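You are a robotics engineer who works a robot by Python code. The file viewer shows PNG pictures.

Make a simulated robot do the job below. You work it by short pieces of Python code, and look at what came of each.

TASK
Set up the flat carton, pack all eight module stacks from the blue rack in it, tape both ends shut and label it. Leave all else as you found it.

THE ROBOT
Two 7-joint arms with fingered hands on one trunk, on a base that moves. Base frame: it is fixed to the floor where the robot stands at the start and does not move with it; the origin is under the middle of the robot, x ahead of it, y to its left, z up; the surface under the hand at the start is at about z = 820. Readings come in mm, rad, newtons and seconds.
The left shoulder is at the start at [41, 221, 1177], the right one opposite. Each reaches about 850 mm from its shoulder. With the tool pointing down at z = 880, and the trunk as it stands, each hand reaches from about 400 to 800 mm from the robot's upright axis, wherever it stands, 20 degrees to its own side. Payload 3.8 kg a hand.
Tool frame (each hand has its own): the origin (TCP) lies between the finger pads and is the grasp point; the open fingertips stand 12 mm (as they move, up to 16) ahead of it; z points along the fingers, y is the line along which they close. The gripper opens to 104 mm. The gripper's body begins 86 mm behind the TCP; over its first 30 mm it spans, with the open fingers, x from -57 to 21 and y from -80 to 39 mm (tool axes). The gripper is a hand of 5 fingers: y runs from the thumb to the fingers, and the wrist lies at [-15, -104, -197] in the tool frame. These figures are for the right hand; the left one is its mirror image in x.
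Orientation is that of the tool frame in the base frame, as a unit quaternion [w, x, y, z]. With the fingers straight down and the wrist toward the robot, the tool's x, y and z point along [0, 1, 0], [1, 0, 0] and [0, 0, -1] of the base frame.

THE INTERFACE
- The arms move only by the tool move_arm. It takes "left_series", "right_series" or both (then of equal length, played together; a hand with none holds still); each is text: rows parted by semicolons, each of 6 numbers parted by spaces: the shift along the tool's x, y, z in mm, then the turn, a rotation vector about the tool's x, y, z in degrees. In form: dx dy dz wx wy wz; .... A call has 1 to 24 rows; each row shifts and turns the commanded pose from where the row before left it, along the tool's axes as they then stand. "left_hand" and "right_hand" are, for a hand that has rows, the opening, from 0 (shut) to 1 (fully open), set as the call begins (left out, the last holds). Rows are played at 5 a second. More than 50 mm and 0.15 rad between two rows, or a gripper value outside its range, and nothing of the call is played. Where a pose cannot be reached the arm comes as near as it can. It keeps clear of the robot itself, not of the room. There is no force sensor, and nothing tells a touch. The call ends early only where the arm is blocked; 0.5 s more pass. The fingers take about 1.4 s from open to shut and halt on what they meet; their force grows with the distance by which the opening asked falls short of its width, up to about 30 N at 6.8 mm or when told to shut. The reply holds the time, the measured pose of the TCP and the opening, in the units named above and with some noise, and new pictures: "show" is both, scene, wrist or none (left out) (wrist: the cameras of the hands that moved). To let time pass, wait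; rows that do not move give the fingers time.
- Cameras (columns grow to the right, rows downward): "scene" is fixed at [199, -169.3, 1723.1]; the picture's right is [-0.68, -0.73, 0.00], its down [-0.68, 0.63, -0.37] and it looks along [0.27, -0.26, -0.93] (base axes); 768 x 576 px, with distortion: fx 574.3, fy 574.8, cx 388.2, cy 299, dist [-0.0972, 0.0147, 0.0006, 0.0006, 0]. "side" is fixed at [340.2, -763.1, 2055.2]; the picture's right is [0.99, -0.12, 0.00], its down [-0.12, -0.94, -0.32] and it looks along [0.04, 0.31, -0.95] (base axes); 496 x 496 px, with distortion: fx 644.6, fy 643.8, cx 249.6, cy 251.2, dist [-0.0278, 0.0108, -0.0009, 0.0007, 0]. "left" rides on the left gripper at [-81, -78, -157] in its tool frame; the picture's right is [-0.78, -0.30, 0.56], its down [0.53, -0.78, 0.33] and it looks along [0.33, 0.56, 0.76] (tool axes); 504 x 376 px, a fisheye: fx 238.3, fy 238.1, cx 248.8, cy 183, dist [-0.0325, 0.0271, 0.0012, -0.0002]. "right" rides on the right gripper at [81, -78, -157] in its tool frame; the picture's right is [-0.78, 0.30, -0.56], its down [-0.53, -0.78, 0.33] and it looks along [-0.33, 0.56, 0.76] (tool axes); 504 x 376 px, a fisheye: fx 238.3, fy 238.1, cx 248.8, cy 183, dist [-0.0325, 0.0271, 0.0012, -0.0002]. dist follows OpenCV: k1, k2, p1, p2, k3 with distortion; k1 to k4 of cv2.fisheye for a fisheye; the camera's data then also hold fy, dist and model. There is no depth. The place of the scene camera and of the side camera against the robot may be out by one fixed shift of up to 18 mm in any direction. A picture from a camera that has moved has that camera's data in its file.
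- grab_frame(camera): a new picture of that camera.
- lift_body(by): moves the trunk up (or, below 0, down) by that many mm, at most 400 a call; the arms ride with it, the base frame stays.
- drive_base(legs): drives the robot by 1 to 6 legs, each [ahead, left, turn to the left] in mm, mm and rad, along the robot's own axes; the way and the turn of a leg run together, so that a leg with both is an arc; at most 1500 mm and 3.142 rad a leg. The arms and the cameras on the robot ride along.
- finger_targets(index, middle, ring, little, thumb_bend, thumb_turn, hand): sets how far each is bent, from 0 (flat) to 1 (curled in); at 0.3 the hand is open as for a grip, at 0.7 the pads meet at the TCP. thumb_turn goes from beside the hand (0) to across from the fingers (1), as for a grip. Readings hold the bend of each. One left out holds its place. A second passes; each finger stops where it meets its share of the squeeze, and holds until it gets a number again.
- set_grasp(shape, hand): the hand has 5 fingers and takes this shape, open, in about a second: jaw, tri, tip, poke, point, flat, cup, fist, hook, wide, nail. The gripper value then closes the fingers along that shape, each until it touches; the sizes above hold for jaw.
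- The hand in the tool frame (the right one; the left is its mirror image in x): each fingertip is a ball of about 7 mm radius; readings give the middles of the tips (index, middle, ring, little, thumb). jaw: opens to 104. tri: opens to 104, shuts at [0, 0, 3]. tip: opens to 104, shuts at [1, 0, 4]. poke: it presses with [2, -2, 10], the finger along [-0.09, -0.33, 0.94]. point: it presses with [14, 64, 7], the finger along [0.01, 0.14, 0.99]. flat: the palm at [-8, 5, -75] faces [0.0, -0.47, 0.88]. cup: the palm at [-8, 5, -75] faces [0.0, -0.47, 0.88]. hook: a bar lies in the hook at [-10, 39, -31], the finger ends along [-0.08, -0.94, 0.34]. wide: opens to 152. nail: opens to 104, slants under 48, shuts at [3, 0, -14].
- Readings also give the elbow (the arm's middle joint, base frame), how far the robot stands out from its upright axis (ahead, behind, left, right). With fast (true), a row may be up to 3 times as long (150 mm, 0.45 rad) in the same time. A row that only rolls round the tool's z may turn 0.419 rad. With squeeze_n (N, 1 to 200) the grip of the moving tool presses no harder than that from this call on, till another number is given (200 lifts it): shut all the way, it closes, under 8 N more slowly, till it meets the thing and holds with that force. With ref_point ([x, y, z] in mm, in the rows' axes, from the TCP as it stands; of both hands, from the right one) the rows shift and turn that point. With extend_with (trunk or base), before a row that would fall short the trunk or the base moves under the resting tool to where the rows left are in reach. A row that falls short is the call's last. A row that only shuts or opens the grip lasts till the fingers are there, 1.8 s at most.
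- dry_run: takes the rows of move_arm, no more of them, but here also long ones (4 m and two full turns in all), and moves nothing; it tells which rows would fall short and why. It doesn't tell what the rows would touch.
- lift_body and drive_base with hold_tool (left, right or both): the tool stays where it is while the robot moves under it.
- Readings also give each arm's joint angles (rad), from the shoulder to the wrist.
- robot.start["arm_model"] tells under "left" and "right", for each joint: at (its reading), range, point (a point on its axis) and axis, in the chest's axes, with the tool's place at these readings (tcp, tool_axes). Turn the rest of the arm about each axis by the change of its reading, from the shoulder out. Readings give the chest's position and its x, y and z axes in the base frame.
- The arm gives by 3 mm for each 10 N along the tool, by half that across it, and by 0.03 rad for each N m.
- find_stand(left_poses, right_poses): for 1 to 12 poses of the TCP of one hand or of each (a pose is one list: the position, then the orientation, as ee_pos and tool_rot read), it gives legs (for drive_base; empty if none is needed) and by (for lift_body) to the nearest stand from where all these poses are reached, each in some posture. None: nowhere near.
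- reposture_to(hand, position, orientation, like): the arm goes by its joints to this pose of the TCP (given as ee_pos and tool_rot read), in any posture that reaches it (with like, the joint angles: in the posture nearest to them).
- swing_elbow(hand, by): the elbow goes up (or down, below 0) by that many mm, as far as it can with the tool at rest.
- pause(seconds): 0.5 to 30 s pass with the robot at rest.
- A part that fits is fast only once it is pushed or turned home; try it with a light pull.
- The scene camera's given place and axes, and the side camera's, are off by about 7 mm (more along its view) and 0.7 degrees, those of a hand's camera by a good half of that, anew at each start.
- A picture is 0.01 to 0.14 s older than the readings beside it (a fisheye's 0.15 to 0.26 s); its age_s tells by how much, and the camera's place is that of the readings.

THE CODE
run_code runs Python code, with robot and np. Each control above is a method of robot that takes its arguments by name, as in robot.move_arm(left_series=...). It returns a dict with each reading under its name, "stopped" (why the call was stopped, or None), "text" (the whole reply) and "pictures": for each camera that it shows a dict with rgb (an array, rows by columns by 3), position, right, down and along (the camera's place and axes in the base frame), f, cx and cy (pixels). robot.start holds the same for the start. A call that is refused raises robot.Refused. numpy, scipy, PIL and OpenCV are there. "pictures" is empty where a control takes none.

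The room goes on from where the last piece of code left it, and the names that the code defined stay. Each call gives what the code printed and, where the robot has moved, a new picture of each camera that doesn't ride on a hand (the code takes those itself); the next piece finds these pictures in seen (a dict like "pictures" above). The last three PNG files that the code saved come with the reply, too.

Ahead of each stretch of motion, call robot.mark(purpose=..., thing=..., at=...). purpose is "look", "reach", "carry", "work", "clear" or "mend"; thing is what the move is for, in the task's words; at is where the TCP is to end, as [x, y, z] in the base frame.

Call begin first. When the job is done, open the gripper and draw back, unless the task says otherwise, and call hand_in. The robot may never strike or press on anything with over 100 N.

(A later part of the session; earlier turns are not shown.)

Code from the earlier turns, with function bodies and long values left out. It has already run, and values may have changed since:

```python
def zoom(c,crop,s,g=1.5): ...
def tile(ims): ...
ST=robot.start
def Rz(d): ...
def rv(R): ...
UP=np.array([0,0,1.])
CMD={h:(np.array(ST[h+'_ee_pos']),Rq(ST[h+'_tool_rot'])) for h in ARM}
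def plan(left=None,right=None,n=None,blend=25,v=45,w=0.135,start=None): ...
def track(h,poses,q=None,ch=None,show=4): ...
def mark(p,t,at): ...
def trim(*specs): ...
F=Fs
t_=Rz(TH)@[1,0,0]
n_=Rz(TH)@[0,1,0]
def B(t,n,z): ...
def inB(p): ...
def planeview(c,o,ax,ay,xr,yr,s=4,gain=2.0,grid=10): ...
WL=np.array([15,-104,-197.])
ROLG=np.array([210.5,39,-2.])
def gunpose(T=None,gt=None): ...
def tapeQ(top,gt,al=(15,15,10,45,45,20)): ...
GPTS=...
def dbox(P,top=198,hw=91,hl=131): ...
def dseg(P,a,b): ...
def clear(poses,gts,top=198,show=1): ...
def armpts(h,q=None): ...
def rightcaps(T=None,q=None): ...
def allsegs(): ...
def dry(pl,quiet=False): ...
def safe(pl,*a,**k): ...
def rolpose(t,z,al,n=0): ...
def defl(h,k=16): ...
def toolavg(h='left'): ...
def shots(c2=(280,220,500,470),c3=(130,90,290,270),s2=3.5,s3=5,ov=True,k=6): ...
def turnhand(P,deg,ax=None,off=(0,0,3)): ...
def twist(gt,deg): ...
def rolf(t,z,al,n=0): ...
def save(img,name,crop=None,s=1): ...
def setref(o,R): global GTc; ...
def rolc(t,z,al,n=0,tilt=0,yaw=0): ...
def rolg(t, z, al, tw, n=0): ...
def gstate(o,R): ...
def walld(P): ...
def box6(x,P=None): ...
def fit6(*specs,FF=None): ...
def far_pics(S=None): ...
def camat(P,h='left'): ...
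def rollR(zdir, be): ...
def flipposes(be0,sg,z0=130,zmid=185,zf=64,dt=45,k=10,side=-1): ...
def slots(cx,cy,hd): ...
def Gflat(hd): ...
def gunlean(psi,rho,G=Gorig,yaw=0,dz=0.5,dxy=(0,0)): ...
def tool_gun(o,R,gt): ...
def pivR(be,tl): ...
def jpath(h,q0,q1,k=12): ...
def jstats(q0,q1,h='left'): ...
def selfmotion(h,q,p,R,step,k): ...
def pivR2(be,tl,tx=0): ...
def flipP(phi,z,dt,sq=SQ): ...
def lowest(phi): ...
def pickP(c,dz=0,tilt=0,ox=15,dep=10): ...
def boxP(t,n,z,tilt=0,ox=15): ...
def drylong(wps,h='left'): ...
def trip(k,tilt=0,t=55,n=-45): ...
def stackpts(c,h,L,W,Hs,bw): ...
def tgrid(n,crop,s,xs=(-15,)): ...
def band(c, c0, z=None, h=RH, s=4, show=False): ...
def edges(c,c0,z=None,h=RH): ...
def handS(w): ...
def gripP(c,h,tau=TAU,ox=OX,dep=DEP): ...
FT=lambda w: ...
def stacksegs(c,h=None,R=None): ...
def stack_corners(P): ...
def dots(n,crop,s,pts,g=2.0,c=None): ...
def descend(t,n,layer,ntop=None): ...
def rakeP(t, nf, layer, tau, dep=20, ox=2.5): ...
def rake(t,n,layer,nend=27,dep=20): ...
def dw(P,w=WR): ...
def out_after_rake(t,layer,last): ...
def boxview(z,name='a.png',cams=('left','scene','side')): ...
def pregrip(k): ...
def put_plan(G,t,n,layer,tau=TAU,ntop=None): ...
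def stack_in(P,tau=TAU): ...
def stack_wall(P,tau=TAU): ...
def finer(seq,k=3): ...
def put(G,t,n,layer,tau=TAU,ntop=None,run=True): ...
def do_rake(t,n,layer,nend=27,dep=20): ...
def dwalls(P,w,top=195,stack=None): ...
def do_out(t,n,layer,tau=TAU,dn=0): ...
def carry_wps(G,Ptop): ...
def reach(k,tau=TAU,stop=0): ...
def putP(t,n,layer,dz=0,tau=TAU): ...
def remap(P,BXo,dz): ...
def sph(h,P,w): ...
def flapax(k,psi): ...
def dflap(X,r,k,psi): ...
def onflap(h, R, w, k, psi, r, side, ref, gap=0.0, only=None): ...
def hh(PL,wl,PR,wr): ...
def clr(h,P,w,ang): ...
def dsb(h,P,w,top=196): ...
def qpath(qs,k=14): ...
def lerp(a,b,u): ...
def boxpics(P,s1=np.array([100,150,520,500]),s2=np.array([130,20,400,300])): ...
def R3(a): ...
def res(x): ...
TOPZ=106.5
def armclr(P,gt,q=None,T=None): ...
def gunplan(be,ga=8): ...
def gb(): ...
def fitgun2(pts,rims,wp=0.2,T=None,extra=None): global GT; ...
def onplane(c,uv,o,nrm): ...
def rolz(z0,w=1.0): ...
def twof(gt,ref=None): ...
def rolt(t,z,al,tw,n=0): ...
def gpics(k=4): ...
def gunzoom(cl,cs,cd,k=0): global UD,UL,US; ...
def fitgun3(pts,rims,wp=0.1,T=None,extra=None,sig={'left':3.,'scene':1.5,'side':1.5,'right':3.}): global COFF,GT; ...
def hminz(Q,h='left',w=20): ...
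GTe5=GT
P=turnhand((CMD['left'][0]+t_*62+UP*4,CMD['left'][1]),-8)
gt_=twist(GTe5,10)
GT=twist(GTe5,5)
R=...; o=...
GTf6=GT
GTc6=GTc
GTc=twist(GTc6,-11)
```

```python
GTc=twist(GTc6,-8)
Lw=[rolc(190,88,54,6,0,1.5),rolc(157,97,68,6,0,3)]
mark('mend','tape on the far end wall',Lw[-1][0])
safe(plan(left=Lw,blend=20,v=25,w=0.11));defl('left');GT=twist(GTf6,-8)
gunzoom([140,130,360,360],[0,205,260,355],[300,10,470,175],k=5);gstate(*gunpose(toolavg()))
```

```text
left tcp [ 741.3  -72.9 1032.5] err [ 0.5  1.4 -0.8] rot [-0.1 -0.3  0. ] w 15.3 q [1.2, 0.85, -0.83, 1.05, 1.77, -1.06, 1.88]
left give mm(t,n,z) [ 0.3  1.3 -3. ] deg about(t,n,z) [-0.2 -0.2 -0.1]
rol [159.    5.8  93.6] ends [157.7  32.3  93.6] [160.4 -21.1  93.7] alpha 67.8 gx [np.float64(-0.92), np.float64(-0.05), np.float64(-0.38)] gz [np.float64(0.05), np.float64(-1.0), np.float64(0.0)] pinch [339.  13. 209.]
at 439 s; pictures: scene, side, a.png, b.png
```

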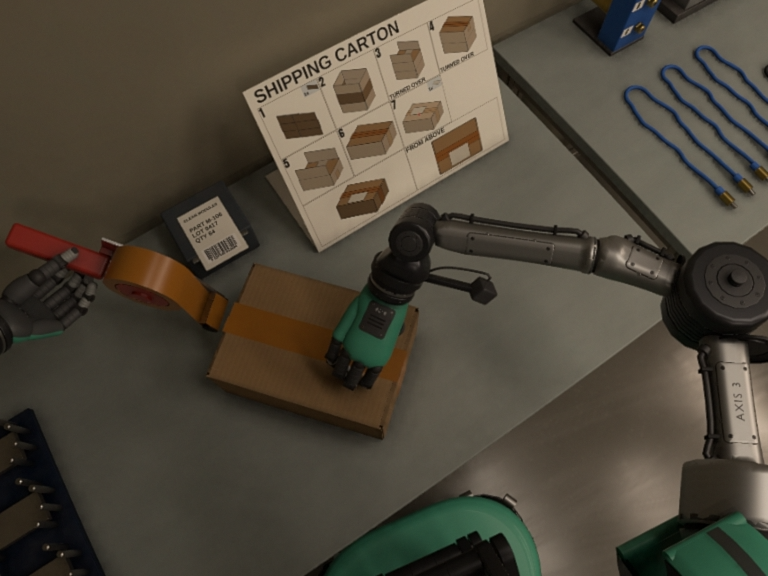

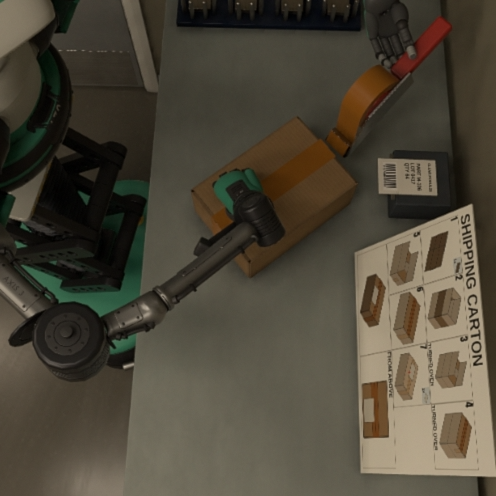

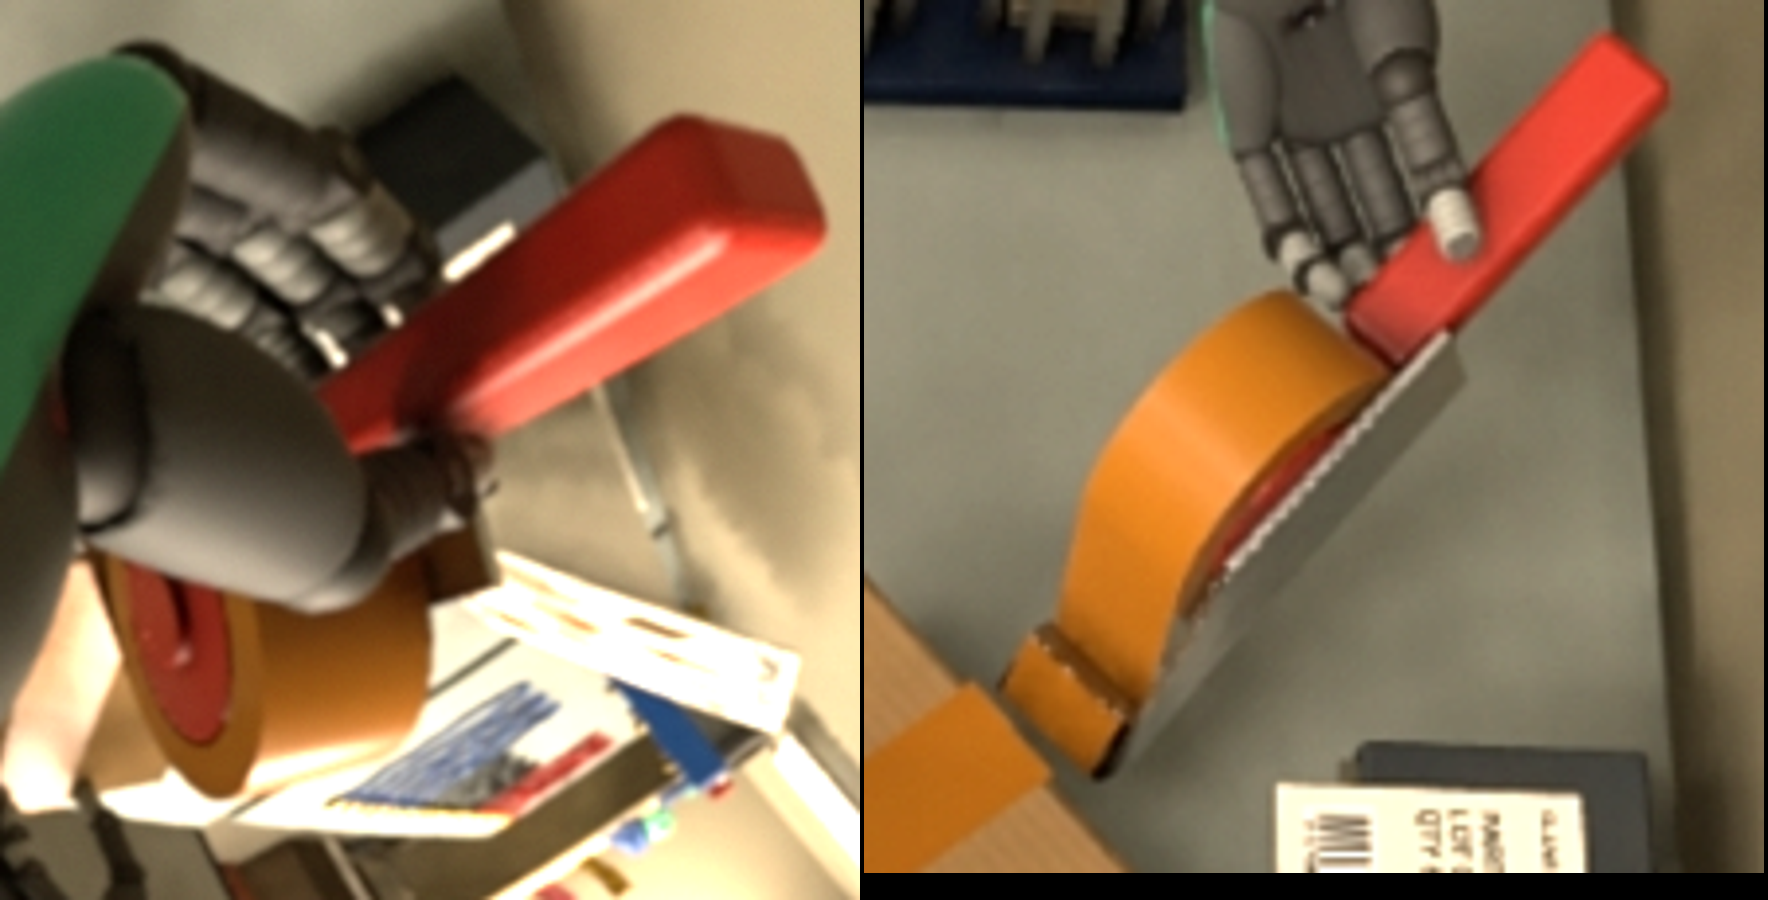

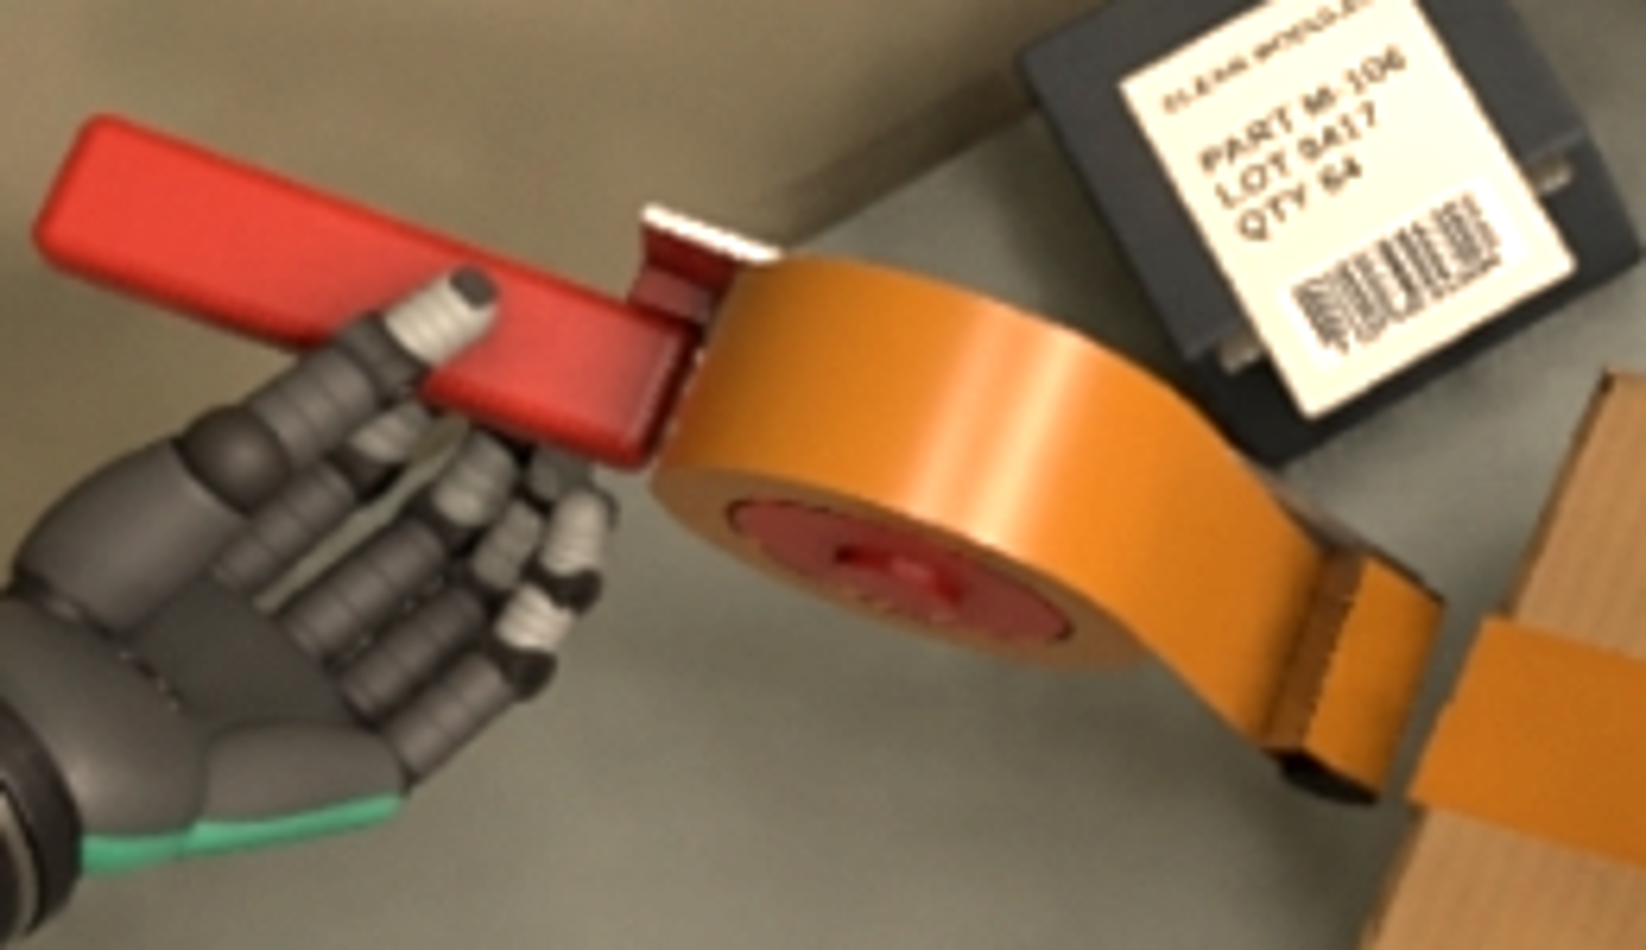

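```python
o,R=fitgun3([('left',UL,{'tail':(755,178),'knob':(152,605)}),('scene',US,{(-82,-6,0):(68,178),'knob':(895,580),(210.5,39,-30.5):(1328,782),'bl':(1303,755),'blb':(1366,555)}),('side',UD,{(-82,-6,0):(1640,60),'bl':(1042,630),'blb':(1130,712),(210.5,39,24):(1117,748)})],
 [('left',UL,(107,-26,-26),54,[(105,570),(125,670),(170,765),(215,798),(250,765),(260,690),(255,610)]),('left',UL,(107,-26,22),54,[(428,600),(430,670),(410,735)]),
  ('scene',US,(107,-26,-26),54,[(650,488),(720,466),(850,495),(1000,558),(1110,618),(1145,655),(1070,668),(900,628),(740,560)]),('scene',US,(107,-26,22),54,[(850,260),(980,297),(1100,348),(1190,402)]),
  ('side',UD,(107,-26,-26),54,[(1280,290),(1200,332),(1130,405),(1088,480)]),('side',UD,(107,-26,22),54,[(1385,378),(1300,425),(1225,510),(1180,590)])])
print(inB(trim([(F['scene'],US(1303,755)),(F['side'],UD(1042,630))])[0]) if False else '')
```

```text
resid [ 0.  -1.9  0.6  2.2  1.6 -0.8  0.6  3.2 -1.2  3.8 -2.1 -1.4 -2.6 -1.1 -0.2  0.1 -2.7 -0.3  1.4  1.   2.4  2.9 -1.3 -0.5  0.1  0.3  0.1 -0.  -0.4  0.3 -0.  -0.2 -0.9 -0.2  0.1  1.3  1.4  0.9 -0.2
 -0.7 -0.7 -0.4  0.1  0.2 -0.1 -1.  -0.1  0.3 -0.2 -1.2 -0.6 -1.1 -0.7]
cam off {'left': [-3.5, 1.2, -5.4], 'scene': [0.0, -1.4, 0.8], 'side': [0.8, 1.1, 0.5]} left in tool [ 4.8  4.2 -1.6]
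tips in gun [[1.8, 15.5, 4.1], [19.9, 15.5, -0.7], [31.4, 16.6, -12.4], [40.2, 10.0, -29.0], [4.2, -15.6, -0.2]] twof [-0.2 -4.8 15.6]
rol [163.4   0.5  86.1] ends [161.7  27.   85.1] [165.2 -26.4  87.1] alpha 63.7 gx [np.float64(-0.89), np.float64(-0.07), np.float64(-0.44)] gz [np.float64(0.06), np.float64(-1.0), np.float64(0.04)] pinch [335.  14. 214.]

at 439 s; pictures: none, as the robot has not moved
```

```python
setref(o,R);GTf7=GT;GTc7=GTc
Lw=[rolc(150,99,68,3,0,1.5),rolc(143,100,68,3,0,1.5)];Q=turnhand(rolc(142,100,68,3,0,1.5),14)
p1=plan(left=Lw,blend=3,v=12,w=0.07)['left'];p2=plan(left=[Q],start={'left':Lw[-1]},w=0.07)['left']
q=track('left',p1+p2+plan(left=[(Q[0]-UP*46,Q[1])],start={'left':Q})['left'])
mark('mend','tape on the far end wall',Q[0])
safe({'left':p1+p2});defl('left');defl('right');GT=twist(GTf7,-13)
gunzoom([140,130,360,360],[0,205,260,355],[300,10,470,175],k=5);gstate(*gunpose(toolavg()))
```

```text
3 [1.25, 0.72, -0.73, 0.87, 1.74, -1.26, 1.9] e 0 m 0.74 [ 359.  175. 1100.]
   7 [1.24, 0.63, -0.63, 0.7, 1.73, -1.35, 1.88] e 0 m 0.65 [ 363.  152. 1094.]
   8 [1.21, 0.6, -0.61, 0.66, 1.72, -1.34, 1.83] e 0 m 0.62 [ 362.  146. 1086.]
left worst margin 0.62 err 0 step 0.11
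left tcp [ 736.3  -84.3 1034.1] err [ 1.7  3.3 -0.3] rot [ 0.5 -1.   0. ] w 15.3 q [1.31, 0.7, -0.8, 0.75, 1.87, -1.31, 1.9]
left give mm(t,n,z) [ 2.3  2.2 -2.4] deg about(t,n,z) [-0.2 -1.1  0.1]
right give mm(t,n,z) [2.7 1.  8.5] deg about(t,n,z) [-0.   0.2  0. ]
rol [144.    4.5 100.8] ends [143.3  31.  101. ] [144.7 -22.5 100.6] alpha 68.1 gx [np.float64(-0.93), np.float64(-0.02), np.float64(-0.37)] gz [np.float64(0.03), np.float64(-1.0), np.float64(-0.01)] pinch [325.   7. 216.]
at 441 s; pictures: scene, side, a.png, b.png
```

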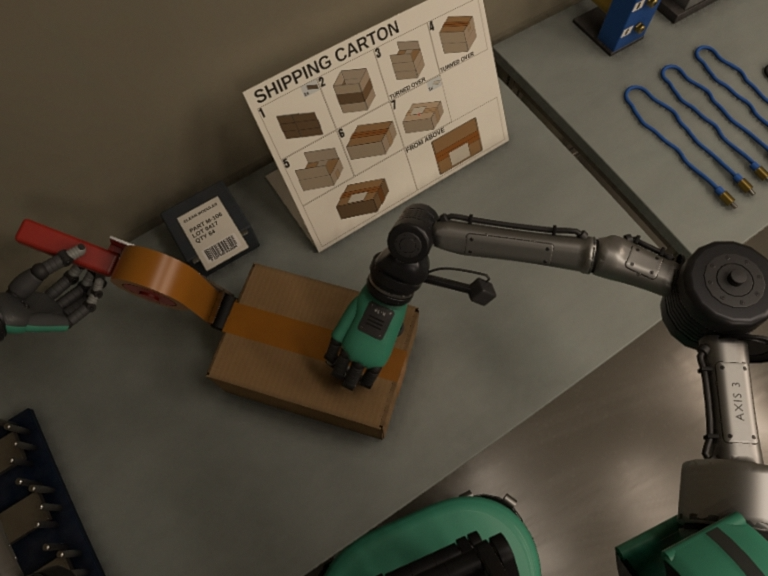

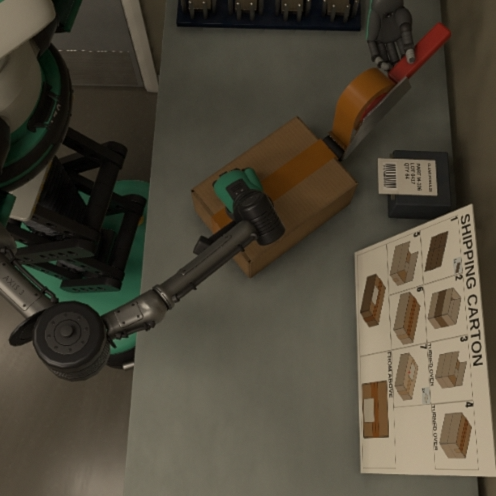

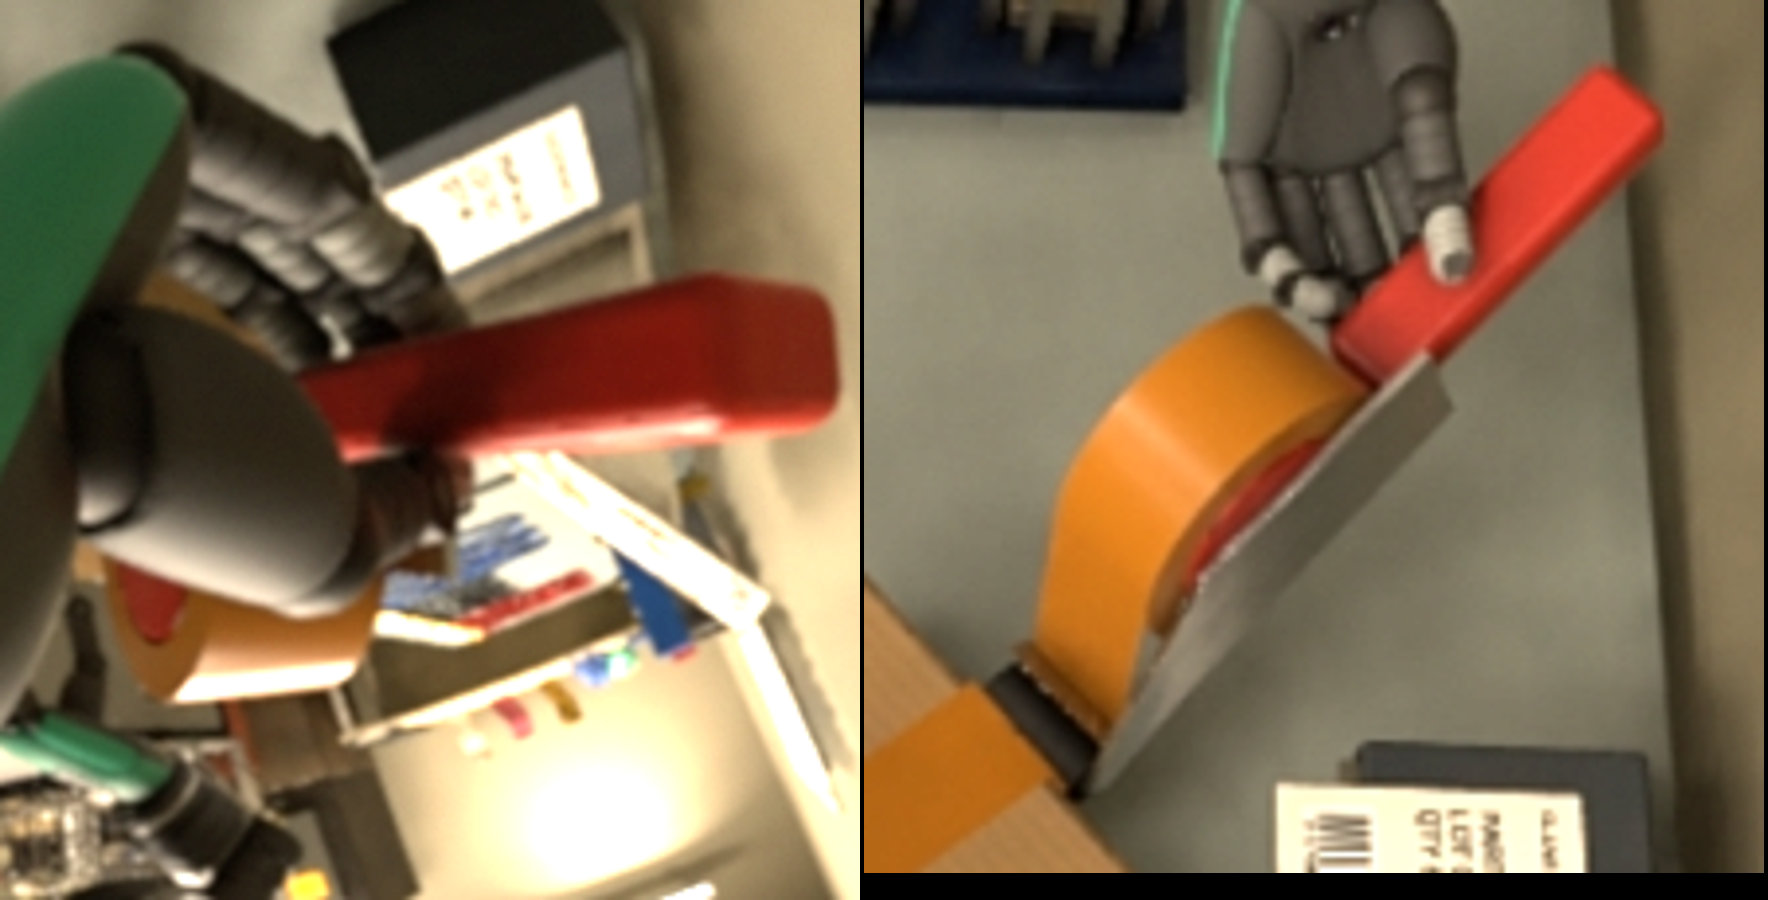

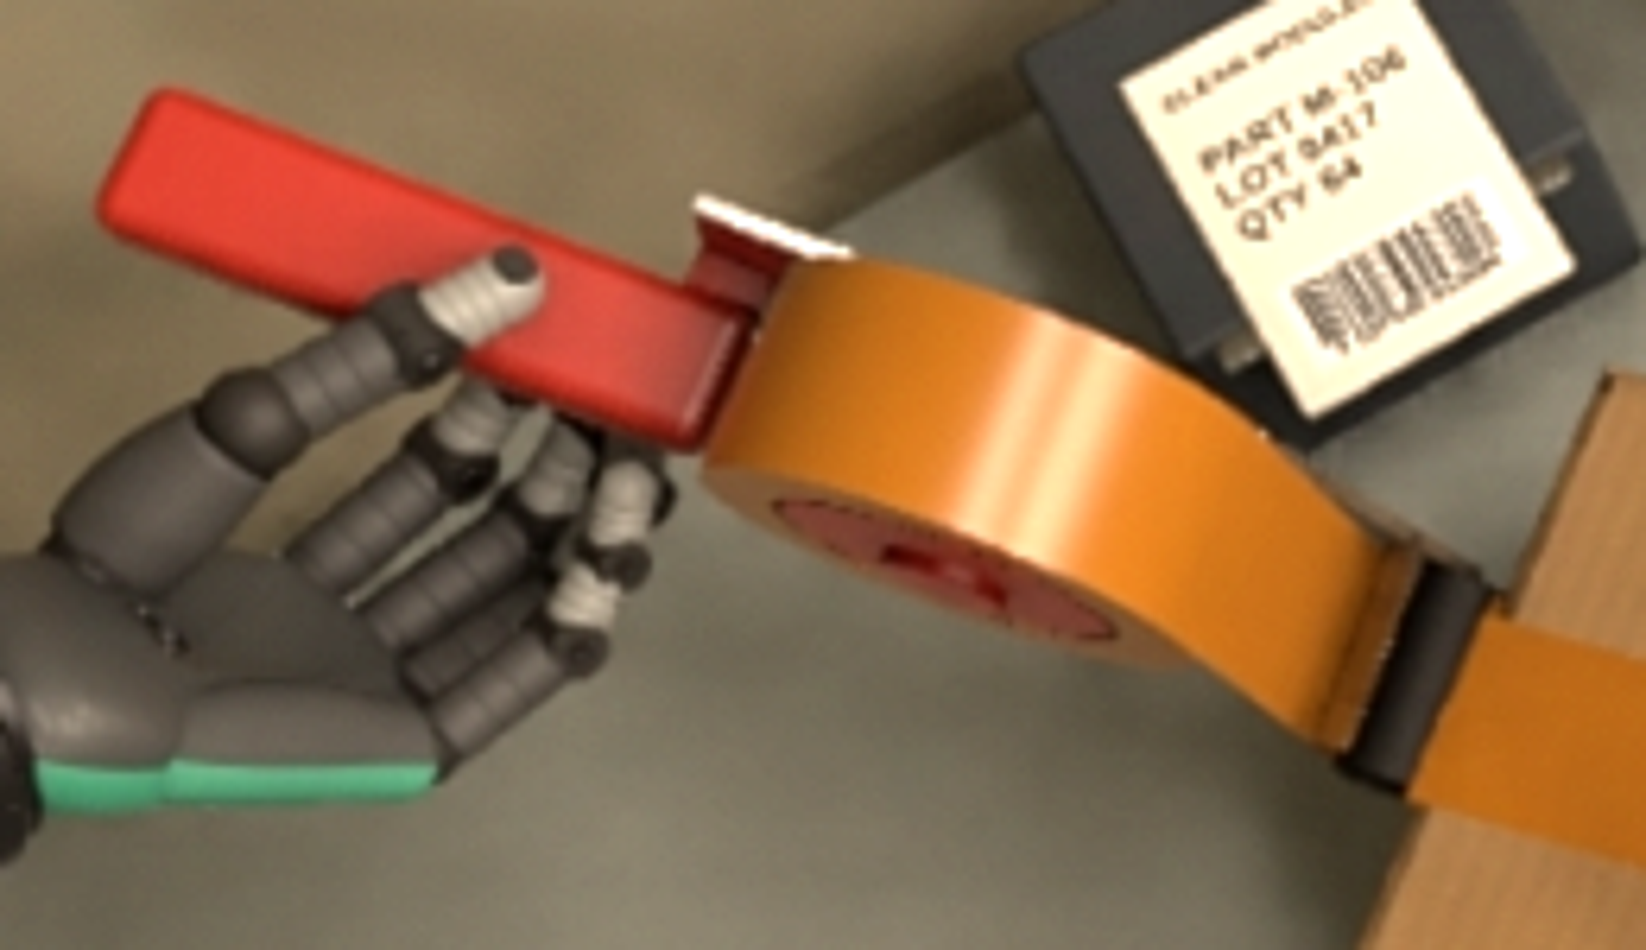

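```python
o,R=fitgun3([('left',UL,{'tail':(777,355)}),('scene',US,{(-82,-6,0):(132,150),'knob':(938,585),'bl':(1342,748),'blb':(1420,552)}),('side',UD,{(-82,-6,0):(1634,92),'bl':(1018,657),'blb':(1103,742),(210.5,39,24):(1090,772)})],
 [('left',UL,(107,-26,-26),54,[(105,580),(120,645),(165,700),(198,665)]),('left',UL,(107,-26,22),54,[(378,610),(360,668)]),
  ('scene',US,(107,-26,-26),54,[(700,475),(770,465),(900,503),(1050,570),(1160,635),(1195,663),(1100,660),(930,610),(780,540)]),('scene',US,(107,-26,22),54,[(900,262),(1030,305),(1150,362),(1240,415)]),
  ('side',UD,(107,-26,-26),54,[(1255,305),(1170,350),(1100,422),(1060,495)]),('side',UD,(107,-26,22),54,[(1362,392),(1280,440),(1200,522),(1155,600)])],extra=lambda o,R:np.array([(inB(o+R@ROLG)[0]-142.8)*1.0]))
print(ST['left_bend'])
```

```text
resid [ 0.3 -0.4  0.   0.6  0.8  1.8  0.6  0.8 -1.8 -0.5 -0.1  1.4 -3.1 -2.8  1.  -1.6  2.1  3.5  0.1  0.1  1.4  0.8  0.9 -0.4  0.  -0.7 -0.3  0.9  1.6 -0.2 -0.1 -0.6 -0.2 -0.1  0.4  0.9  0.5  0.3  0.4
  0.6  0.3  0.8 -1.3 -1.5 -1.2  1.9]
cam off {'left': [-3.4, 1.4, -4.8], 'scene': [0.8, 0.7, 0.6], 'side': [1.7, -0.1, 0.5]} left in tool [ 3.2  4.7 -2. ]
tips in gun [[3.3, 18.6, 2.9], [19.1, 19.1, -1.4], [32.3, 19.0, -12.1], [37.4, 2.5, -29.8], [0.0, -12.1, 0.1]] twof [ 3.5 -5.1 31.5]
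rol [144.7  -3.   95.3] ends [144.2  23.4  93.4] [145.3 -29.9  97.2] alpha 65.4 gx [np.float64(-0.91), np.float64(-0.05), np.float64(-0.42)] gz [np.float64(0.02), np.float64(-1.0), np.float64(0.07)] pinch [320.   7. 218.]
[0.67, 0.6, 0.57, 0.67, 0.64, 1.0]
at 441 s; pictures: none, as the robot has not moved
```

```python
GTw8=GT
P=(CMD['left'][0]-UP*21,CMD['left'][1])
mark('mend','tape down the far end wall',P[0])
safe(plan(left=[P],v=7));defl('left');defl('right')
gpics();gstate(*gunpose(toolavg()))
```

```text
left tcp [ 738.   -83.6 1013.5] err [3.4 4.  0.1] rot [ 0.5 -1.3  0.5] w 15.3 q [1.27, 0.69, -0.79, 0.73, 1.87, -1.29, 1.87]
left give mm(t,n,z) [ 5.7  2.  -1.5] deg about(t,n,z) [-0.3 -1.4  0.2]
right give mm(t,n,z) [1.  0.6 8.3] deg about(t,n,z) [0.1 0.2 0. ]
rol [148.6  -4.   74.4] ends [148.   22.4  72.4] [149.2 -30.9  76.3] alpha 65.1 gx [np.float64(-0.91), np.float64(-0.05), np.float64(-0.42)] gz [np.float64(0.02), np.float64(-1.0), np.float64(0.07)] pinch [323.   7. 198.]
at 442 s; pictures: scene, side, a.png, b.png
```

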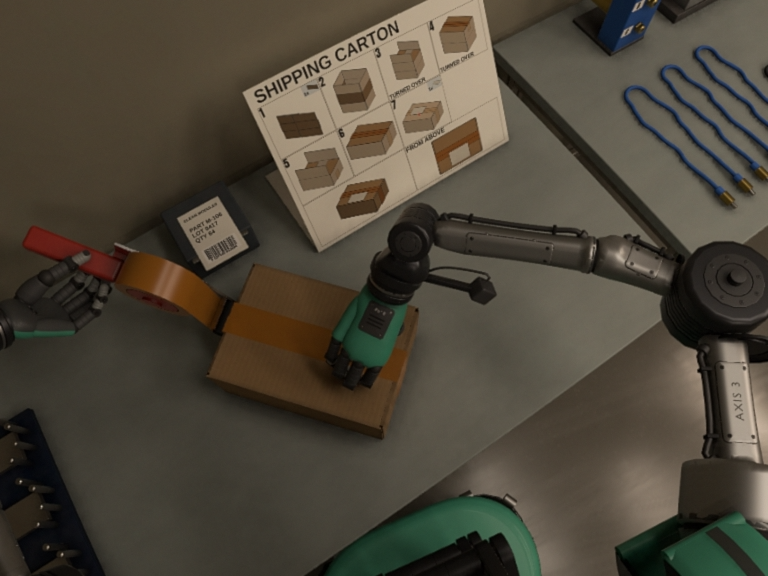

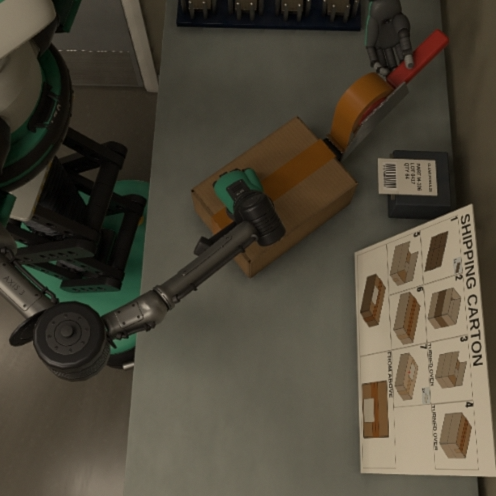

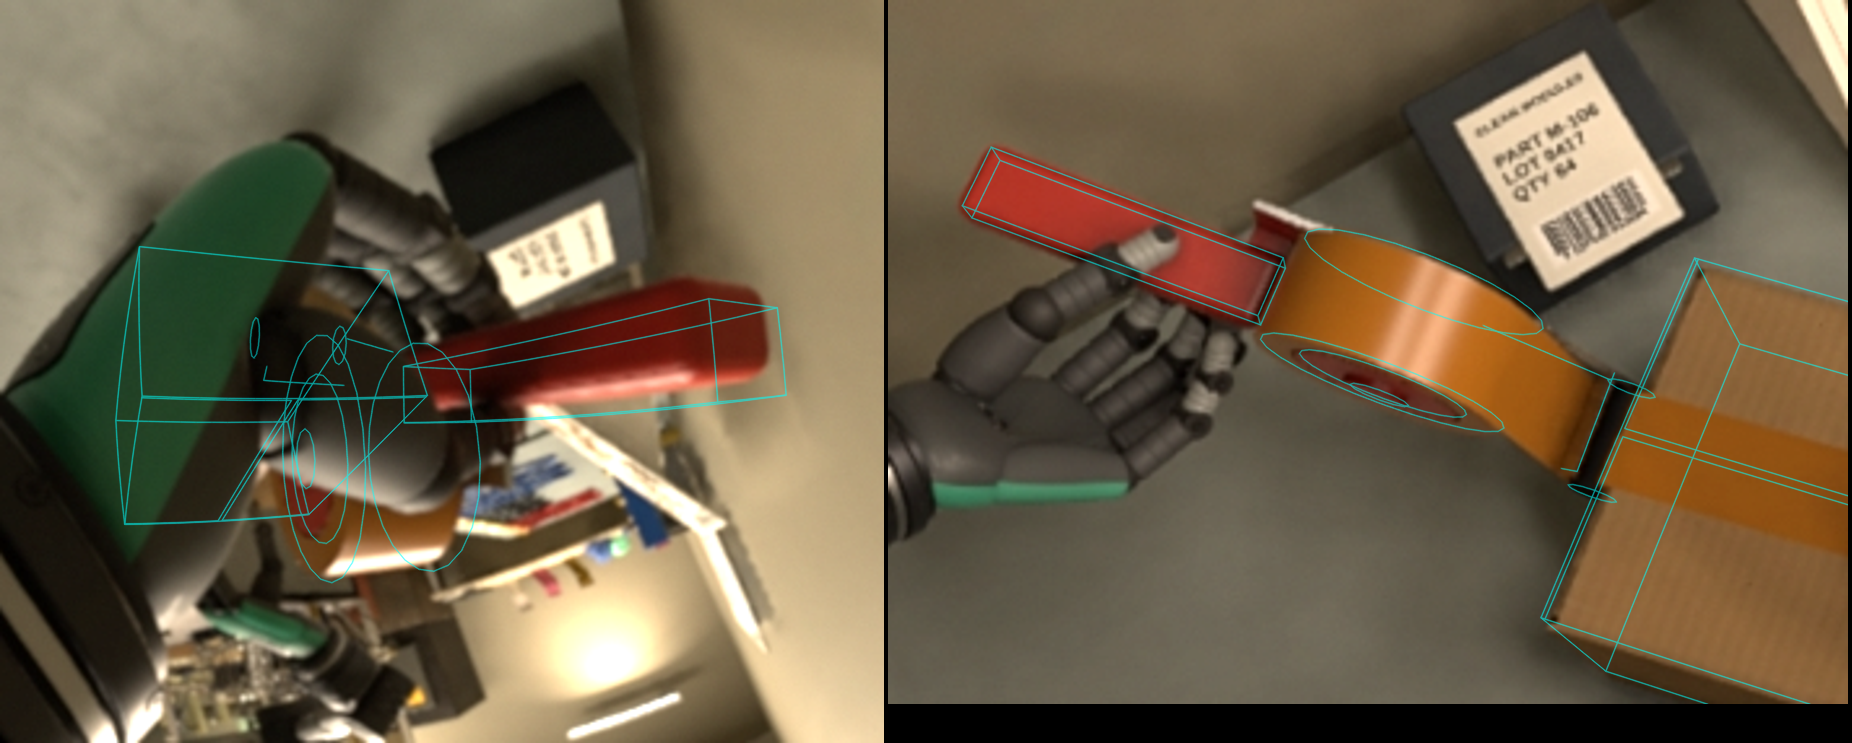

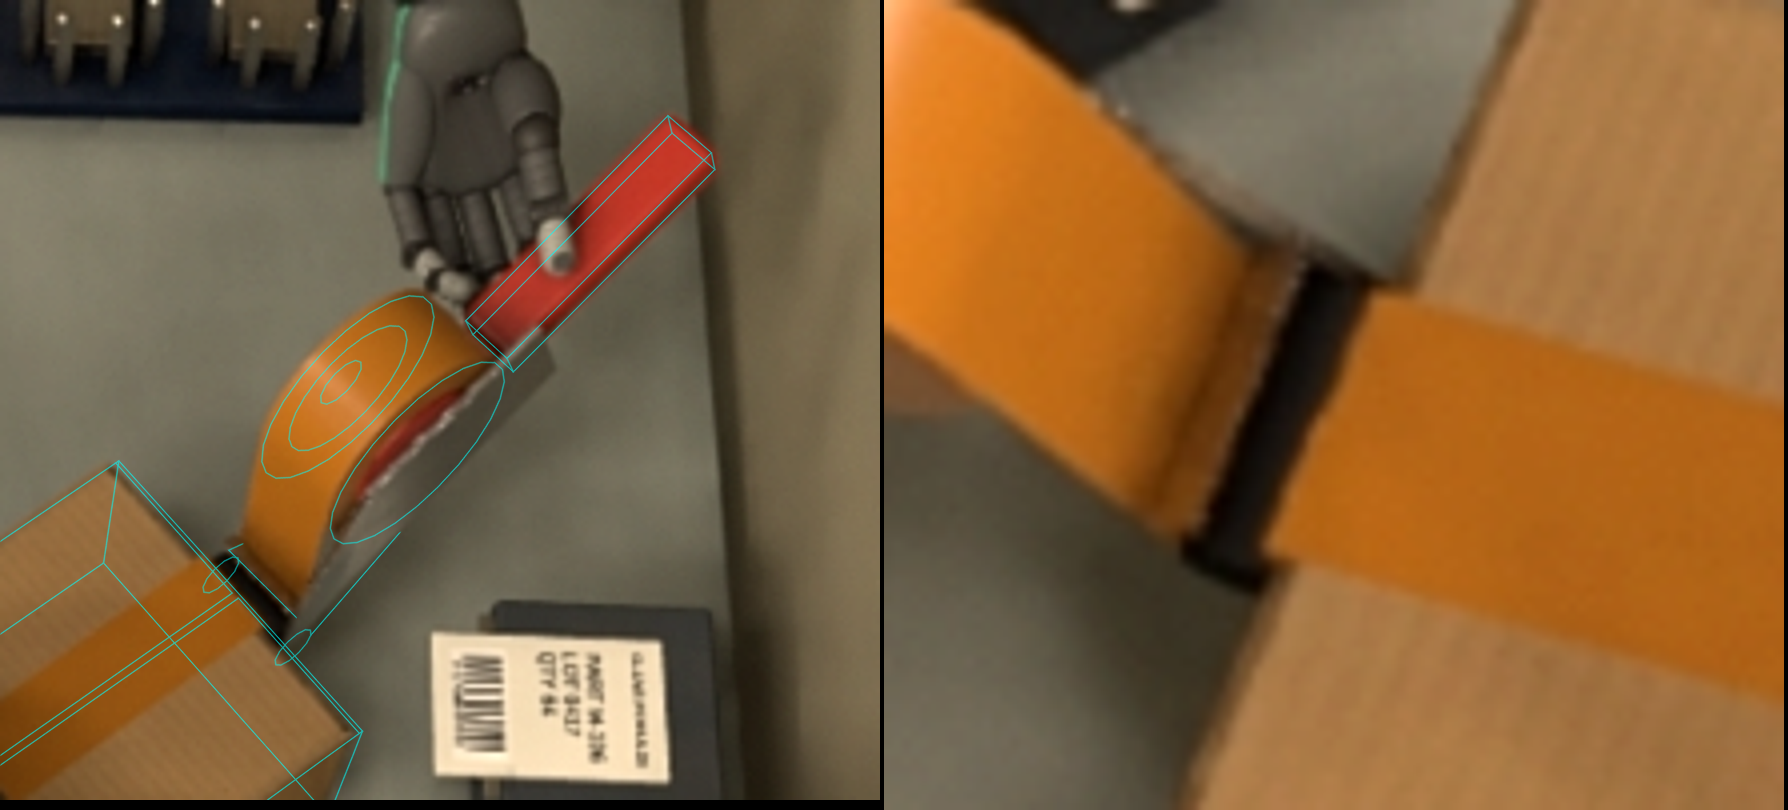

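```python
GTc=twist(GTc7,4)
Lw=[rolc(151,80,66,2,0,1.5),rolc(156,52,63,3,0,1.5)]
print([inB(P[0]).round().tolist() for P in [CMD['left']]+Lw],np.degrees(rv(Lw[0][1]@CMD['left'][1].T))@n_)
mark('mend','tape down the far end wall',Lw[-1][0])
safe(plan(left=Lw,blend=5,v=14,w=0.1));defl('left');GT=twist(GTf7,6)
gunzoom([140,130,360,360],[10,220,260,360],[300,20,460,175],k=5);gstate(*gunpose(toolavg()))
```

```text
[[318.0, 6.0, 193.0], [322.0, 5.0, 200.0], [321.0, 6.0, 181.0]] -19.997935141380864
left tcp [ 738.4  -86.5 1001.4] err [ 0.7 -0.3 -0.2] rot [-0.  -0.  -0.1] w 15.1 q [1.21, 0.83, -0.9, 1.05, 1.74, -1.02, 1.83]
left give mm(t,n,z) [-0.   1.1 -1.8] deg about(t,n,z) [ 0.  -0.  -0.1]
rol [150.8   3.3  59.5] ends [150.1  29.8  59.6] [151.5 -23.7  59.4] alpha 65.2 gx [np.float64(-0.91), np.float64(-0.02), np.float64(-0.42)] gz [np.float64(0.02), np.float64(-1.0), np.float64(-0.0)] pinch [326.   5. 183.]
at 444 s; pictures: scene, side, a.png, b.png
```

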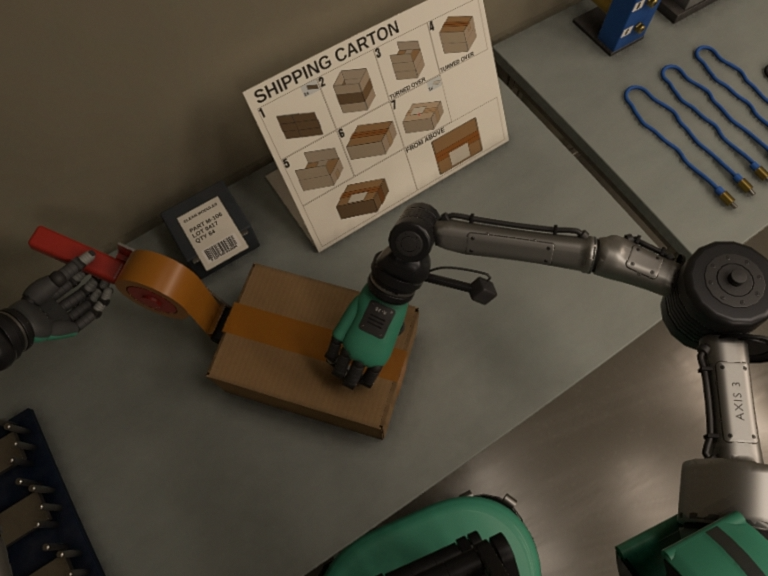

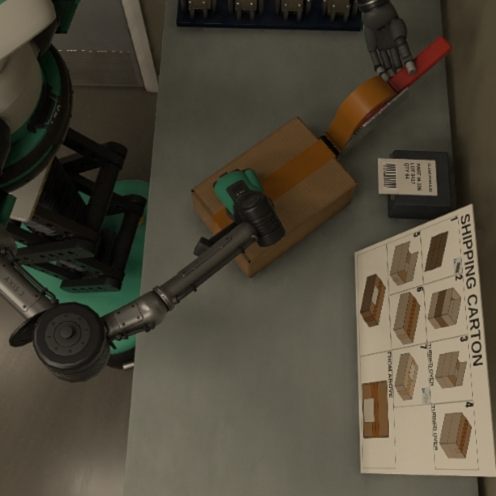

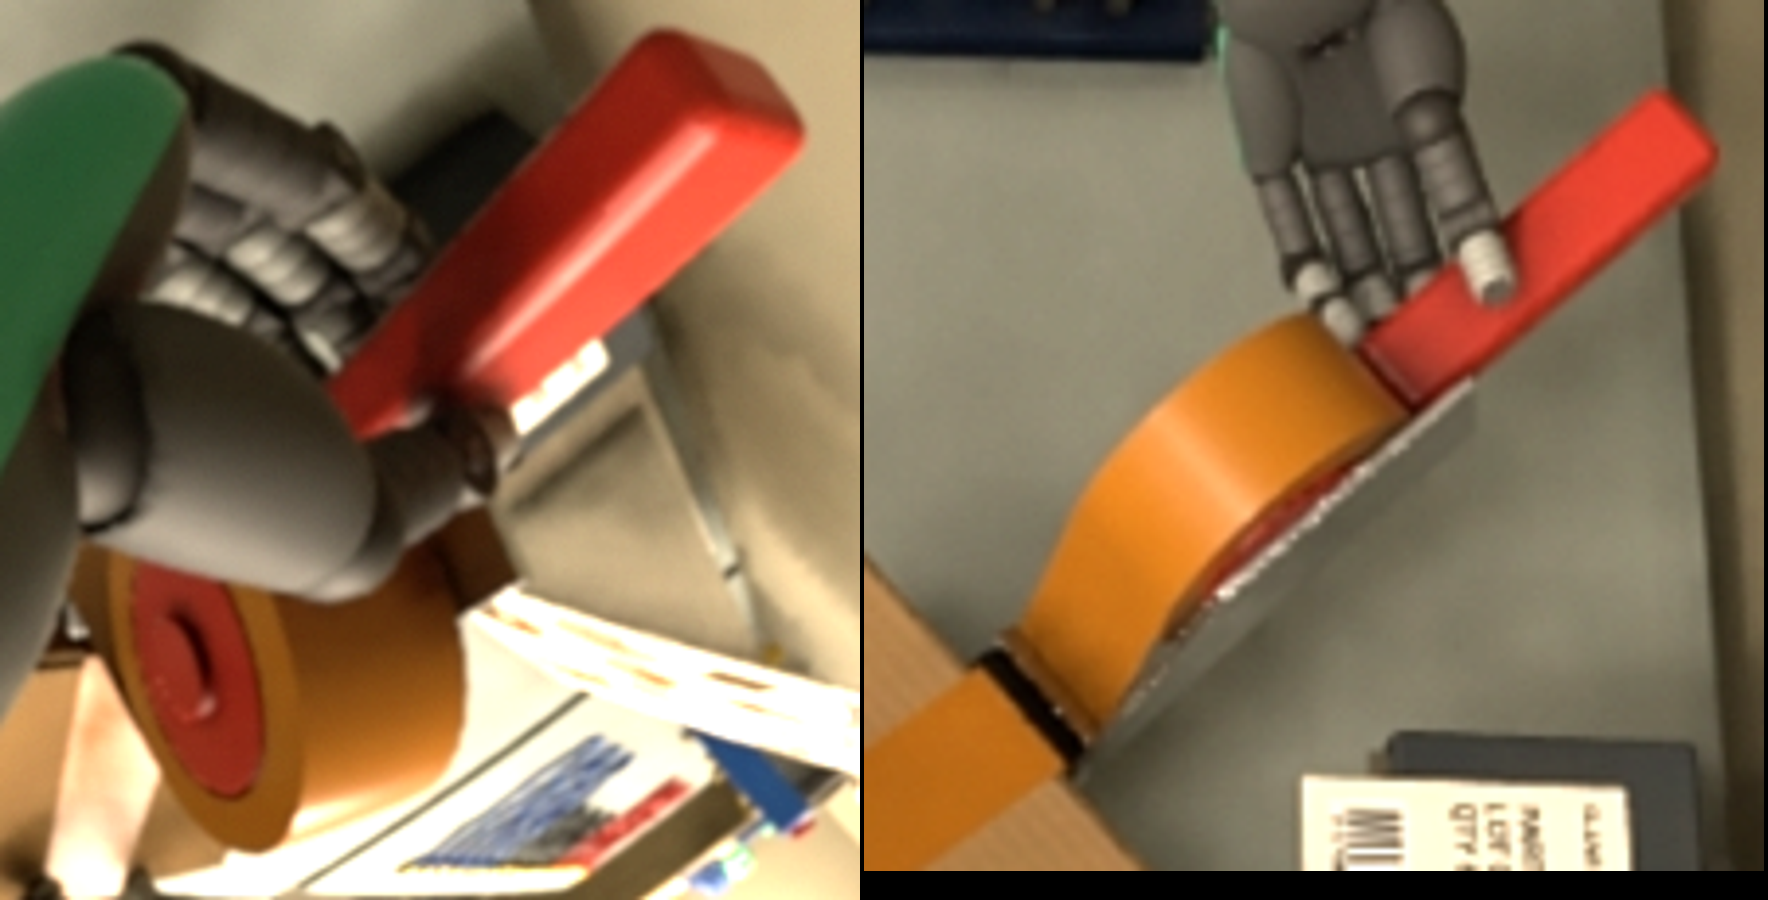

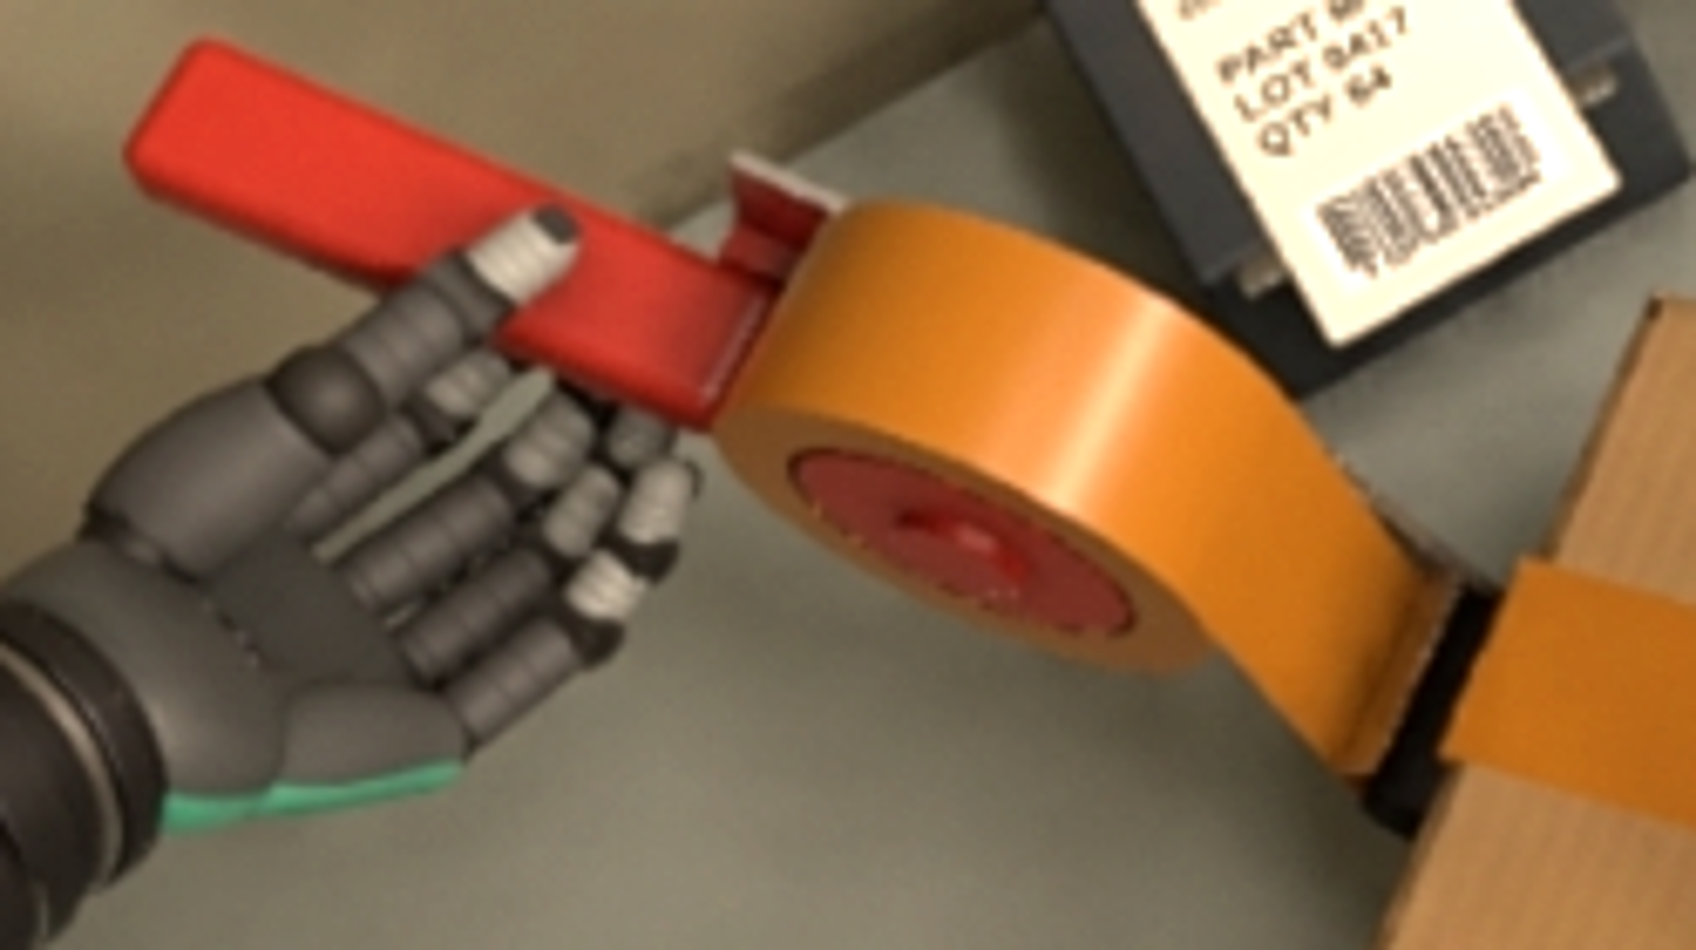

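```python
o,R=fitgun3([('left',UL,{'tail':(732,85),'knob':(175,665)}),('scene',US,{(-82,-6,0):(162,100),'knob':(957,548),'bl':(1368,772),'blb':(1458,578)}),('side',UD,{(-82,-6,0):(1690,118),'bl':(998,643),'blb':(1092,740)})],
 [('left',UL,(107,-26,-26),54,[(108,580),(138,720),(198,820),(255,852),(292,810),(302,720),(280,610)]),('left',UL,(107,-26,22),54,[(462,640),(465,710),(448,775)]),
  ('scene',US,(107,-26,-26),54,[(715,435),(780,407),(900,436),(1050,508),(1170,592),(1208,640),(1130,672),(950,618),(800,530)]),('scene',US,(107,-26,22),54,[(900,200),(1030,232),(1150,287),(1260,368)]),
  ('side',UD,(107,-26,-26),54,[(1305,313),(1220,352),(1140,418),(1085,490)]),('side',UD,(107,-26,22),54,[(1405,412),(1310,465),(1230,535),(1178,605)])])
```

```text
resid [ 0.9 -0.6 -0.4  0.4  0.3 -0.1 -0.2  4.   0.2 -0.1 -1.8 -1.6 -1.1  1.2  0.1 -2.1  0.8 -0.4 -1.2 -0.3  0.5  0.5  0.8 -0.3 -0.7  0.5  0.4 -0.5 -0.  -0.2 -0.   0.8  1.2  1.  -0.6 -0.9 -0.2 -0.6 -0.5
 -0.5  0.  -0.   0.3  0.9  0.2  1.4  0.1  0.2 -1. ]
cam off {'left': [-3.4, 1.2, -5.7], 'scene': [0.7, -0.3, 0.7], 'side': [0.2, -0.0, 0.6]} left in tool [ 5.1  4.3 -1.1]
tips in gun [[3.1, 17.5, 6.1], [21.0, 17.8, -0.5], [33.4, 18.8, -11.1], [42.7, 16.4, -26.7], [4.8, -12.4, 2.5]] twof [-2.8 -3.   6.4]
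rol [147.4  11.1  69.9] ends [147.1  37.6  71.5] [147.7 -15.8  68.2] alpha 68.4 gx [np.float64(-0.93), np.float64(0.01), np.float64(-0.37)] gz [np.float64(0.01), np.float64(-1.0), np.float64(-0.06)] pinch [329.   4. 183.]
at 444 s; pictures: none, as the robot has not moved
```

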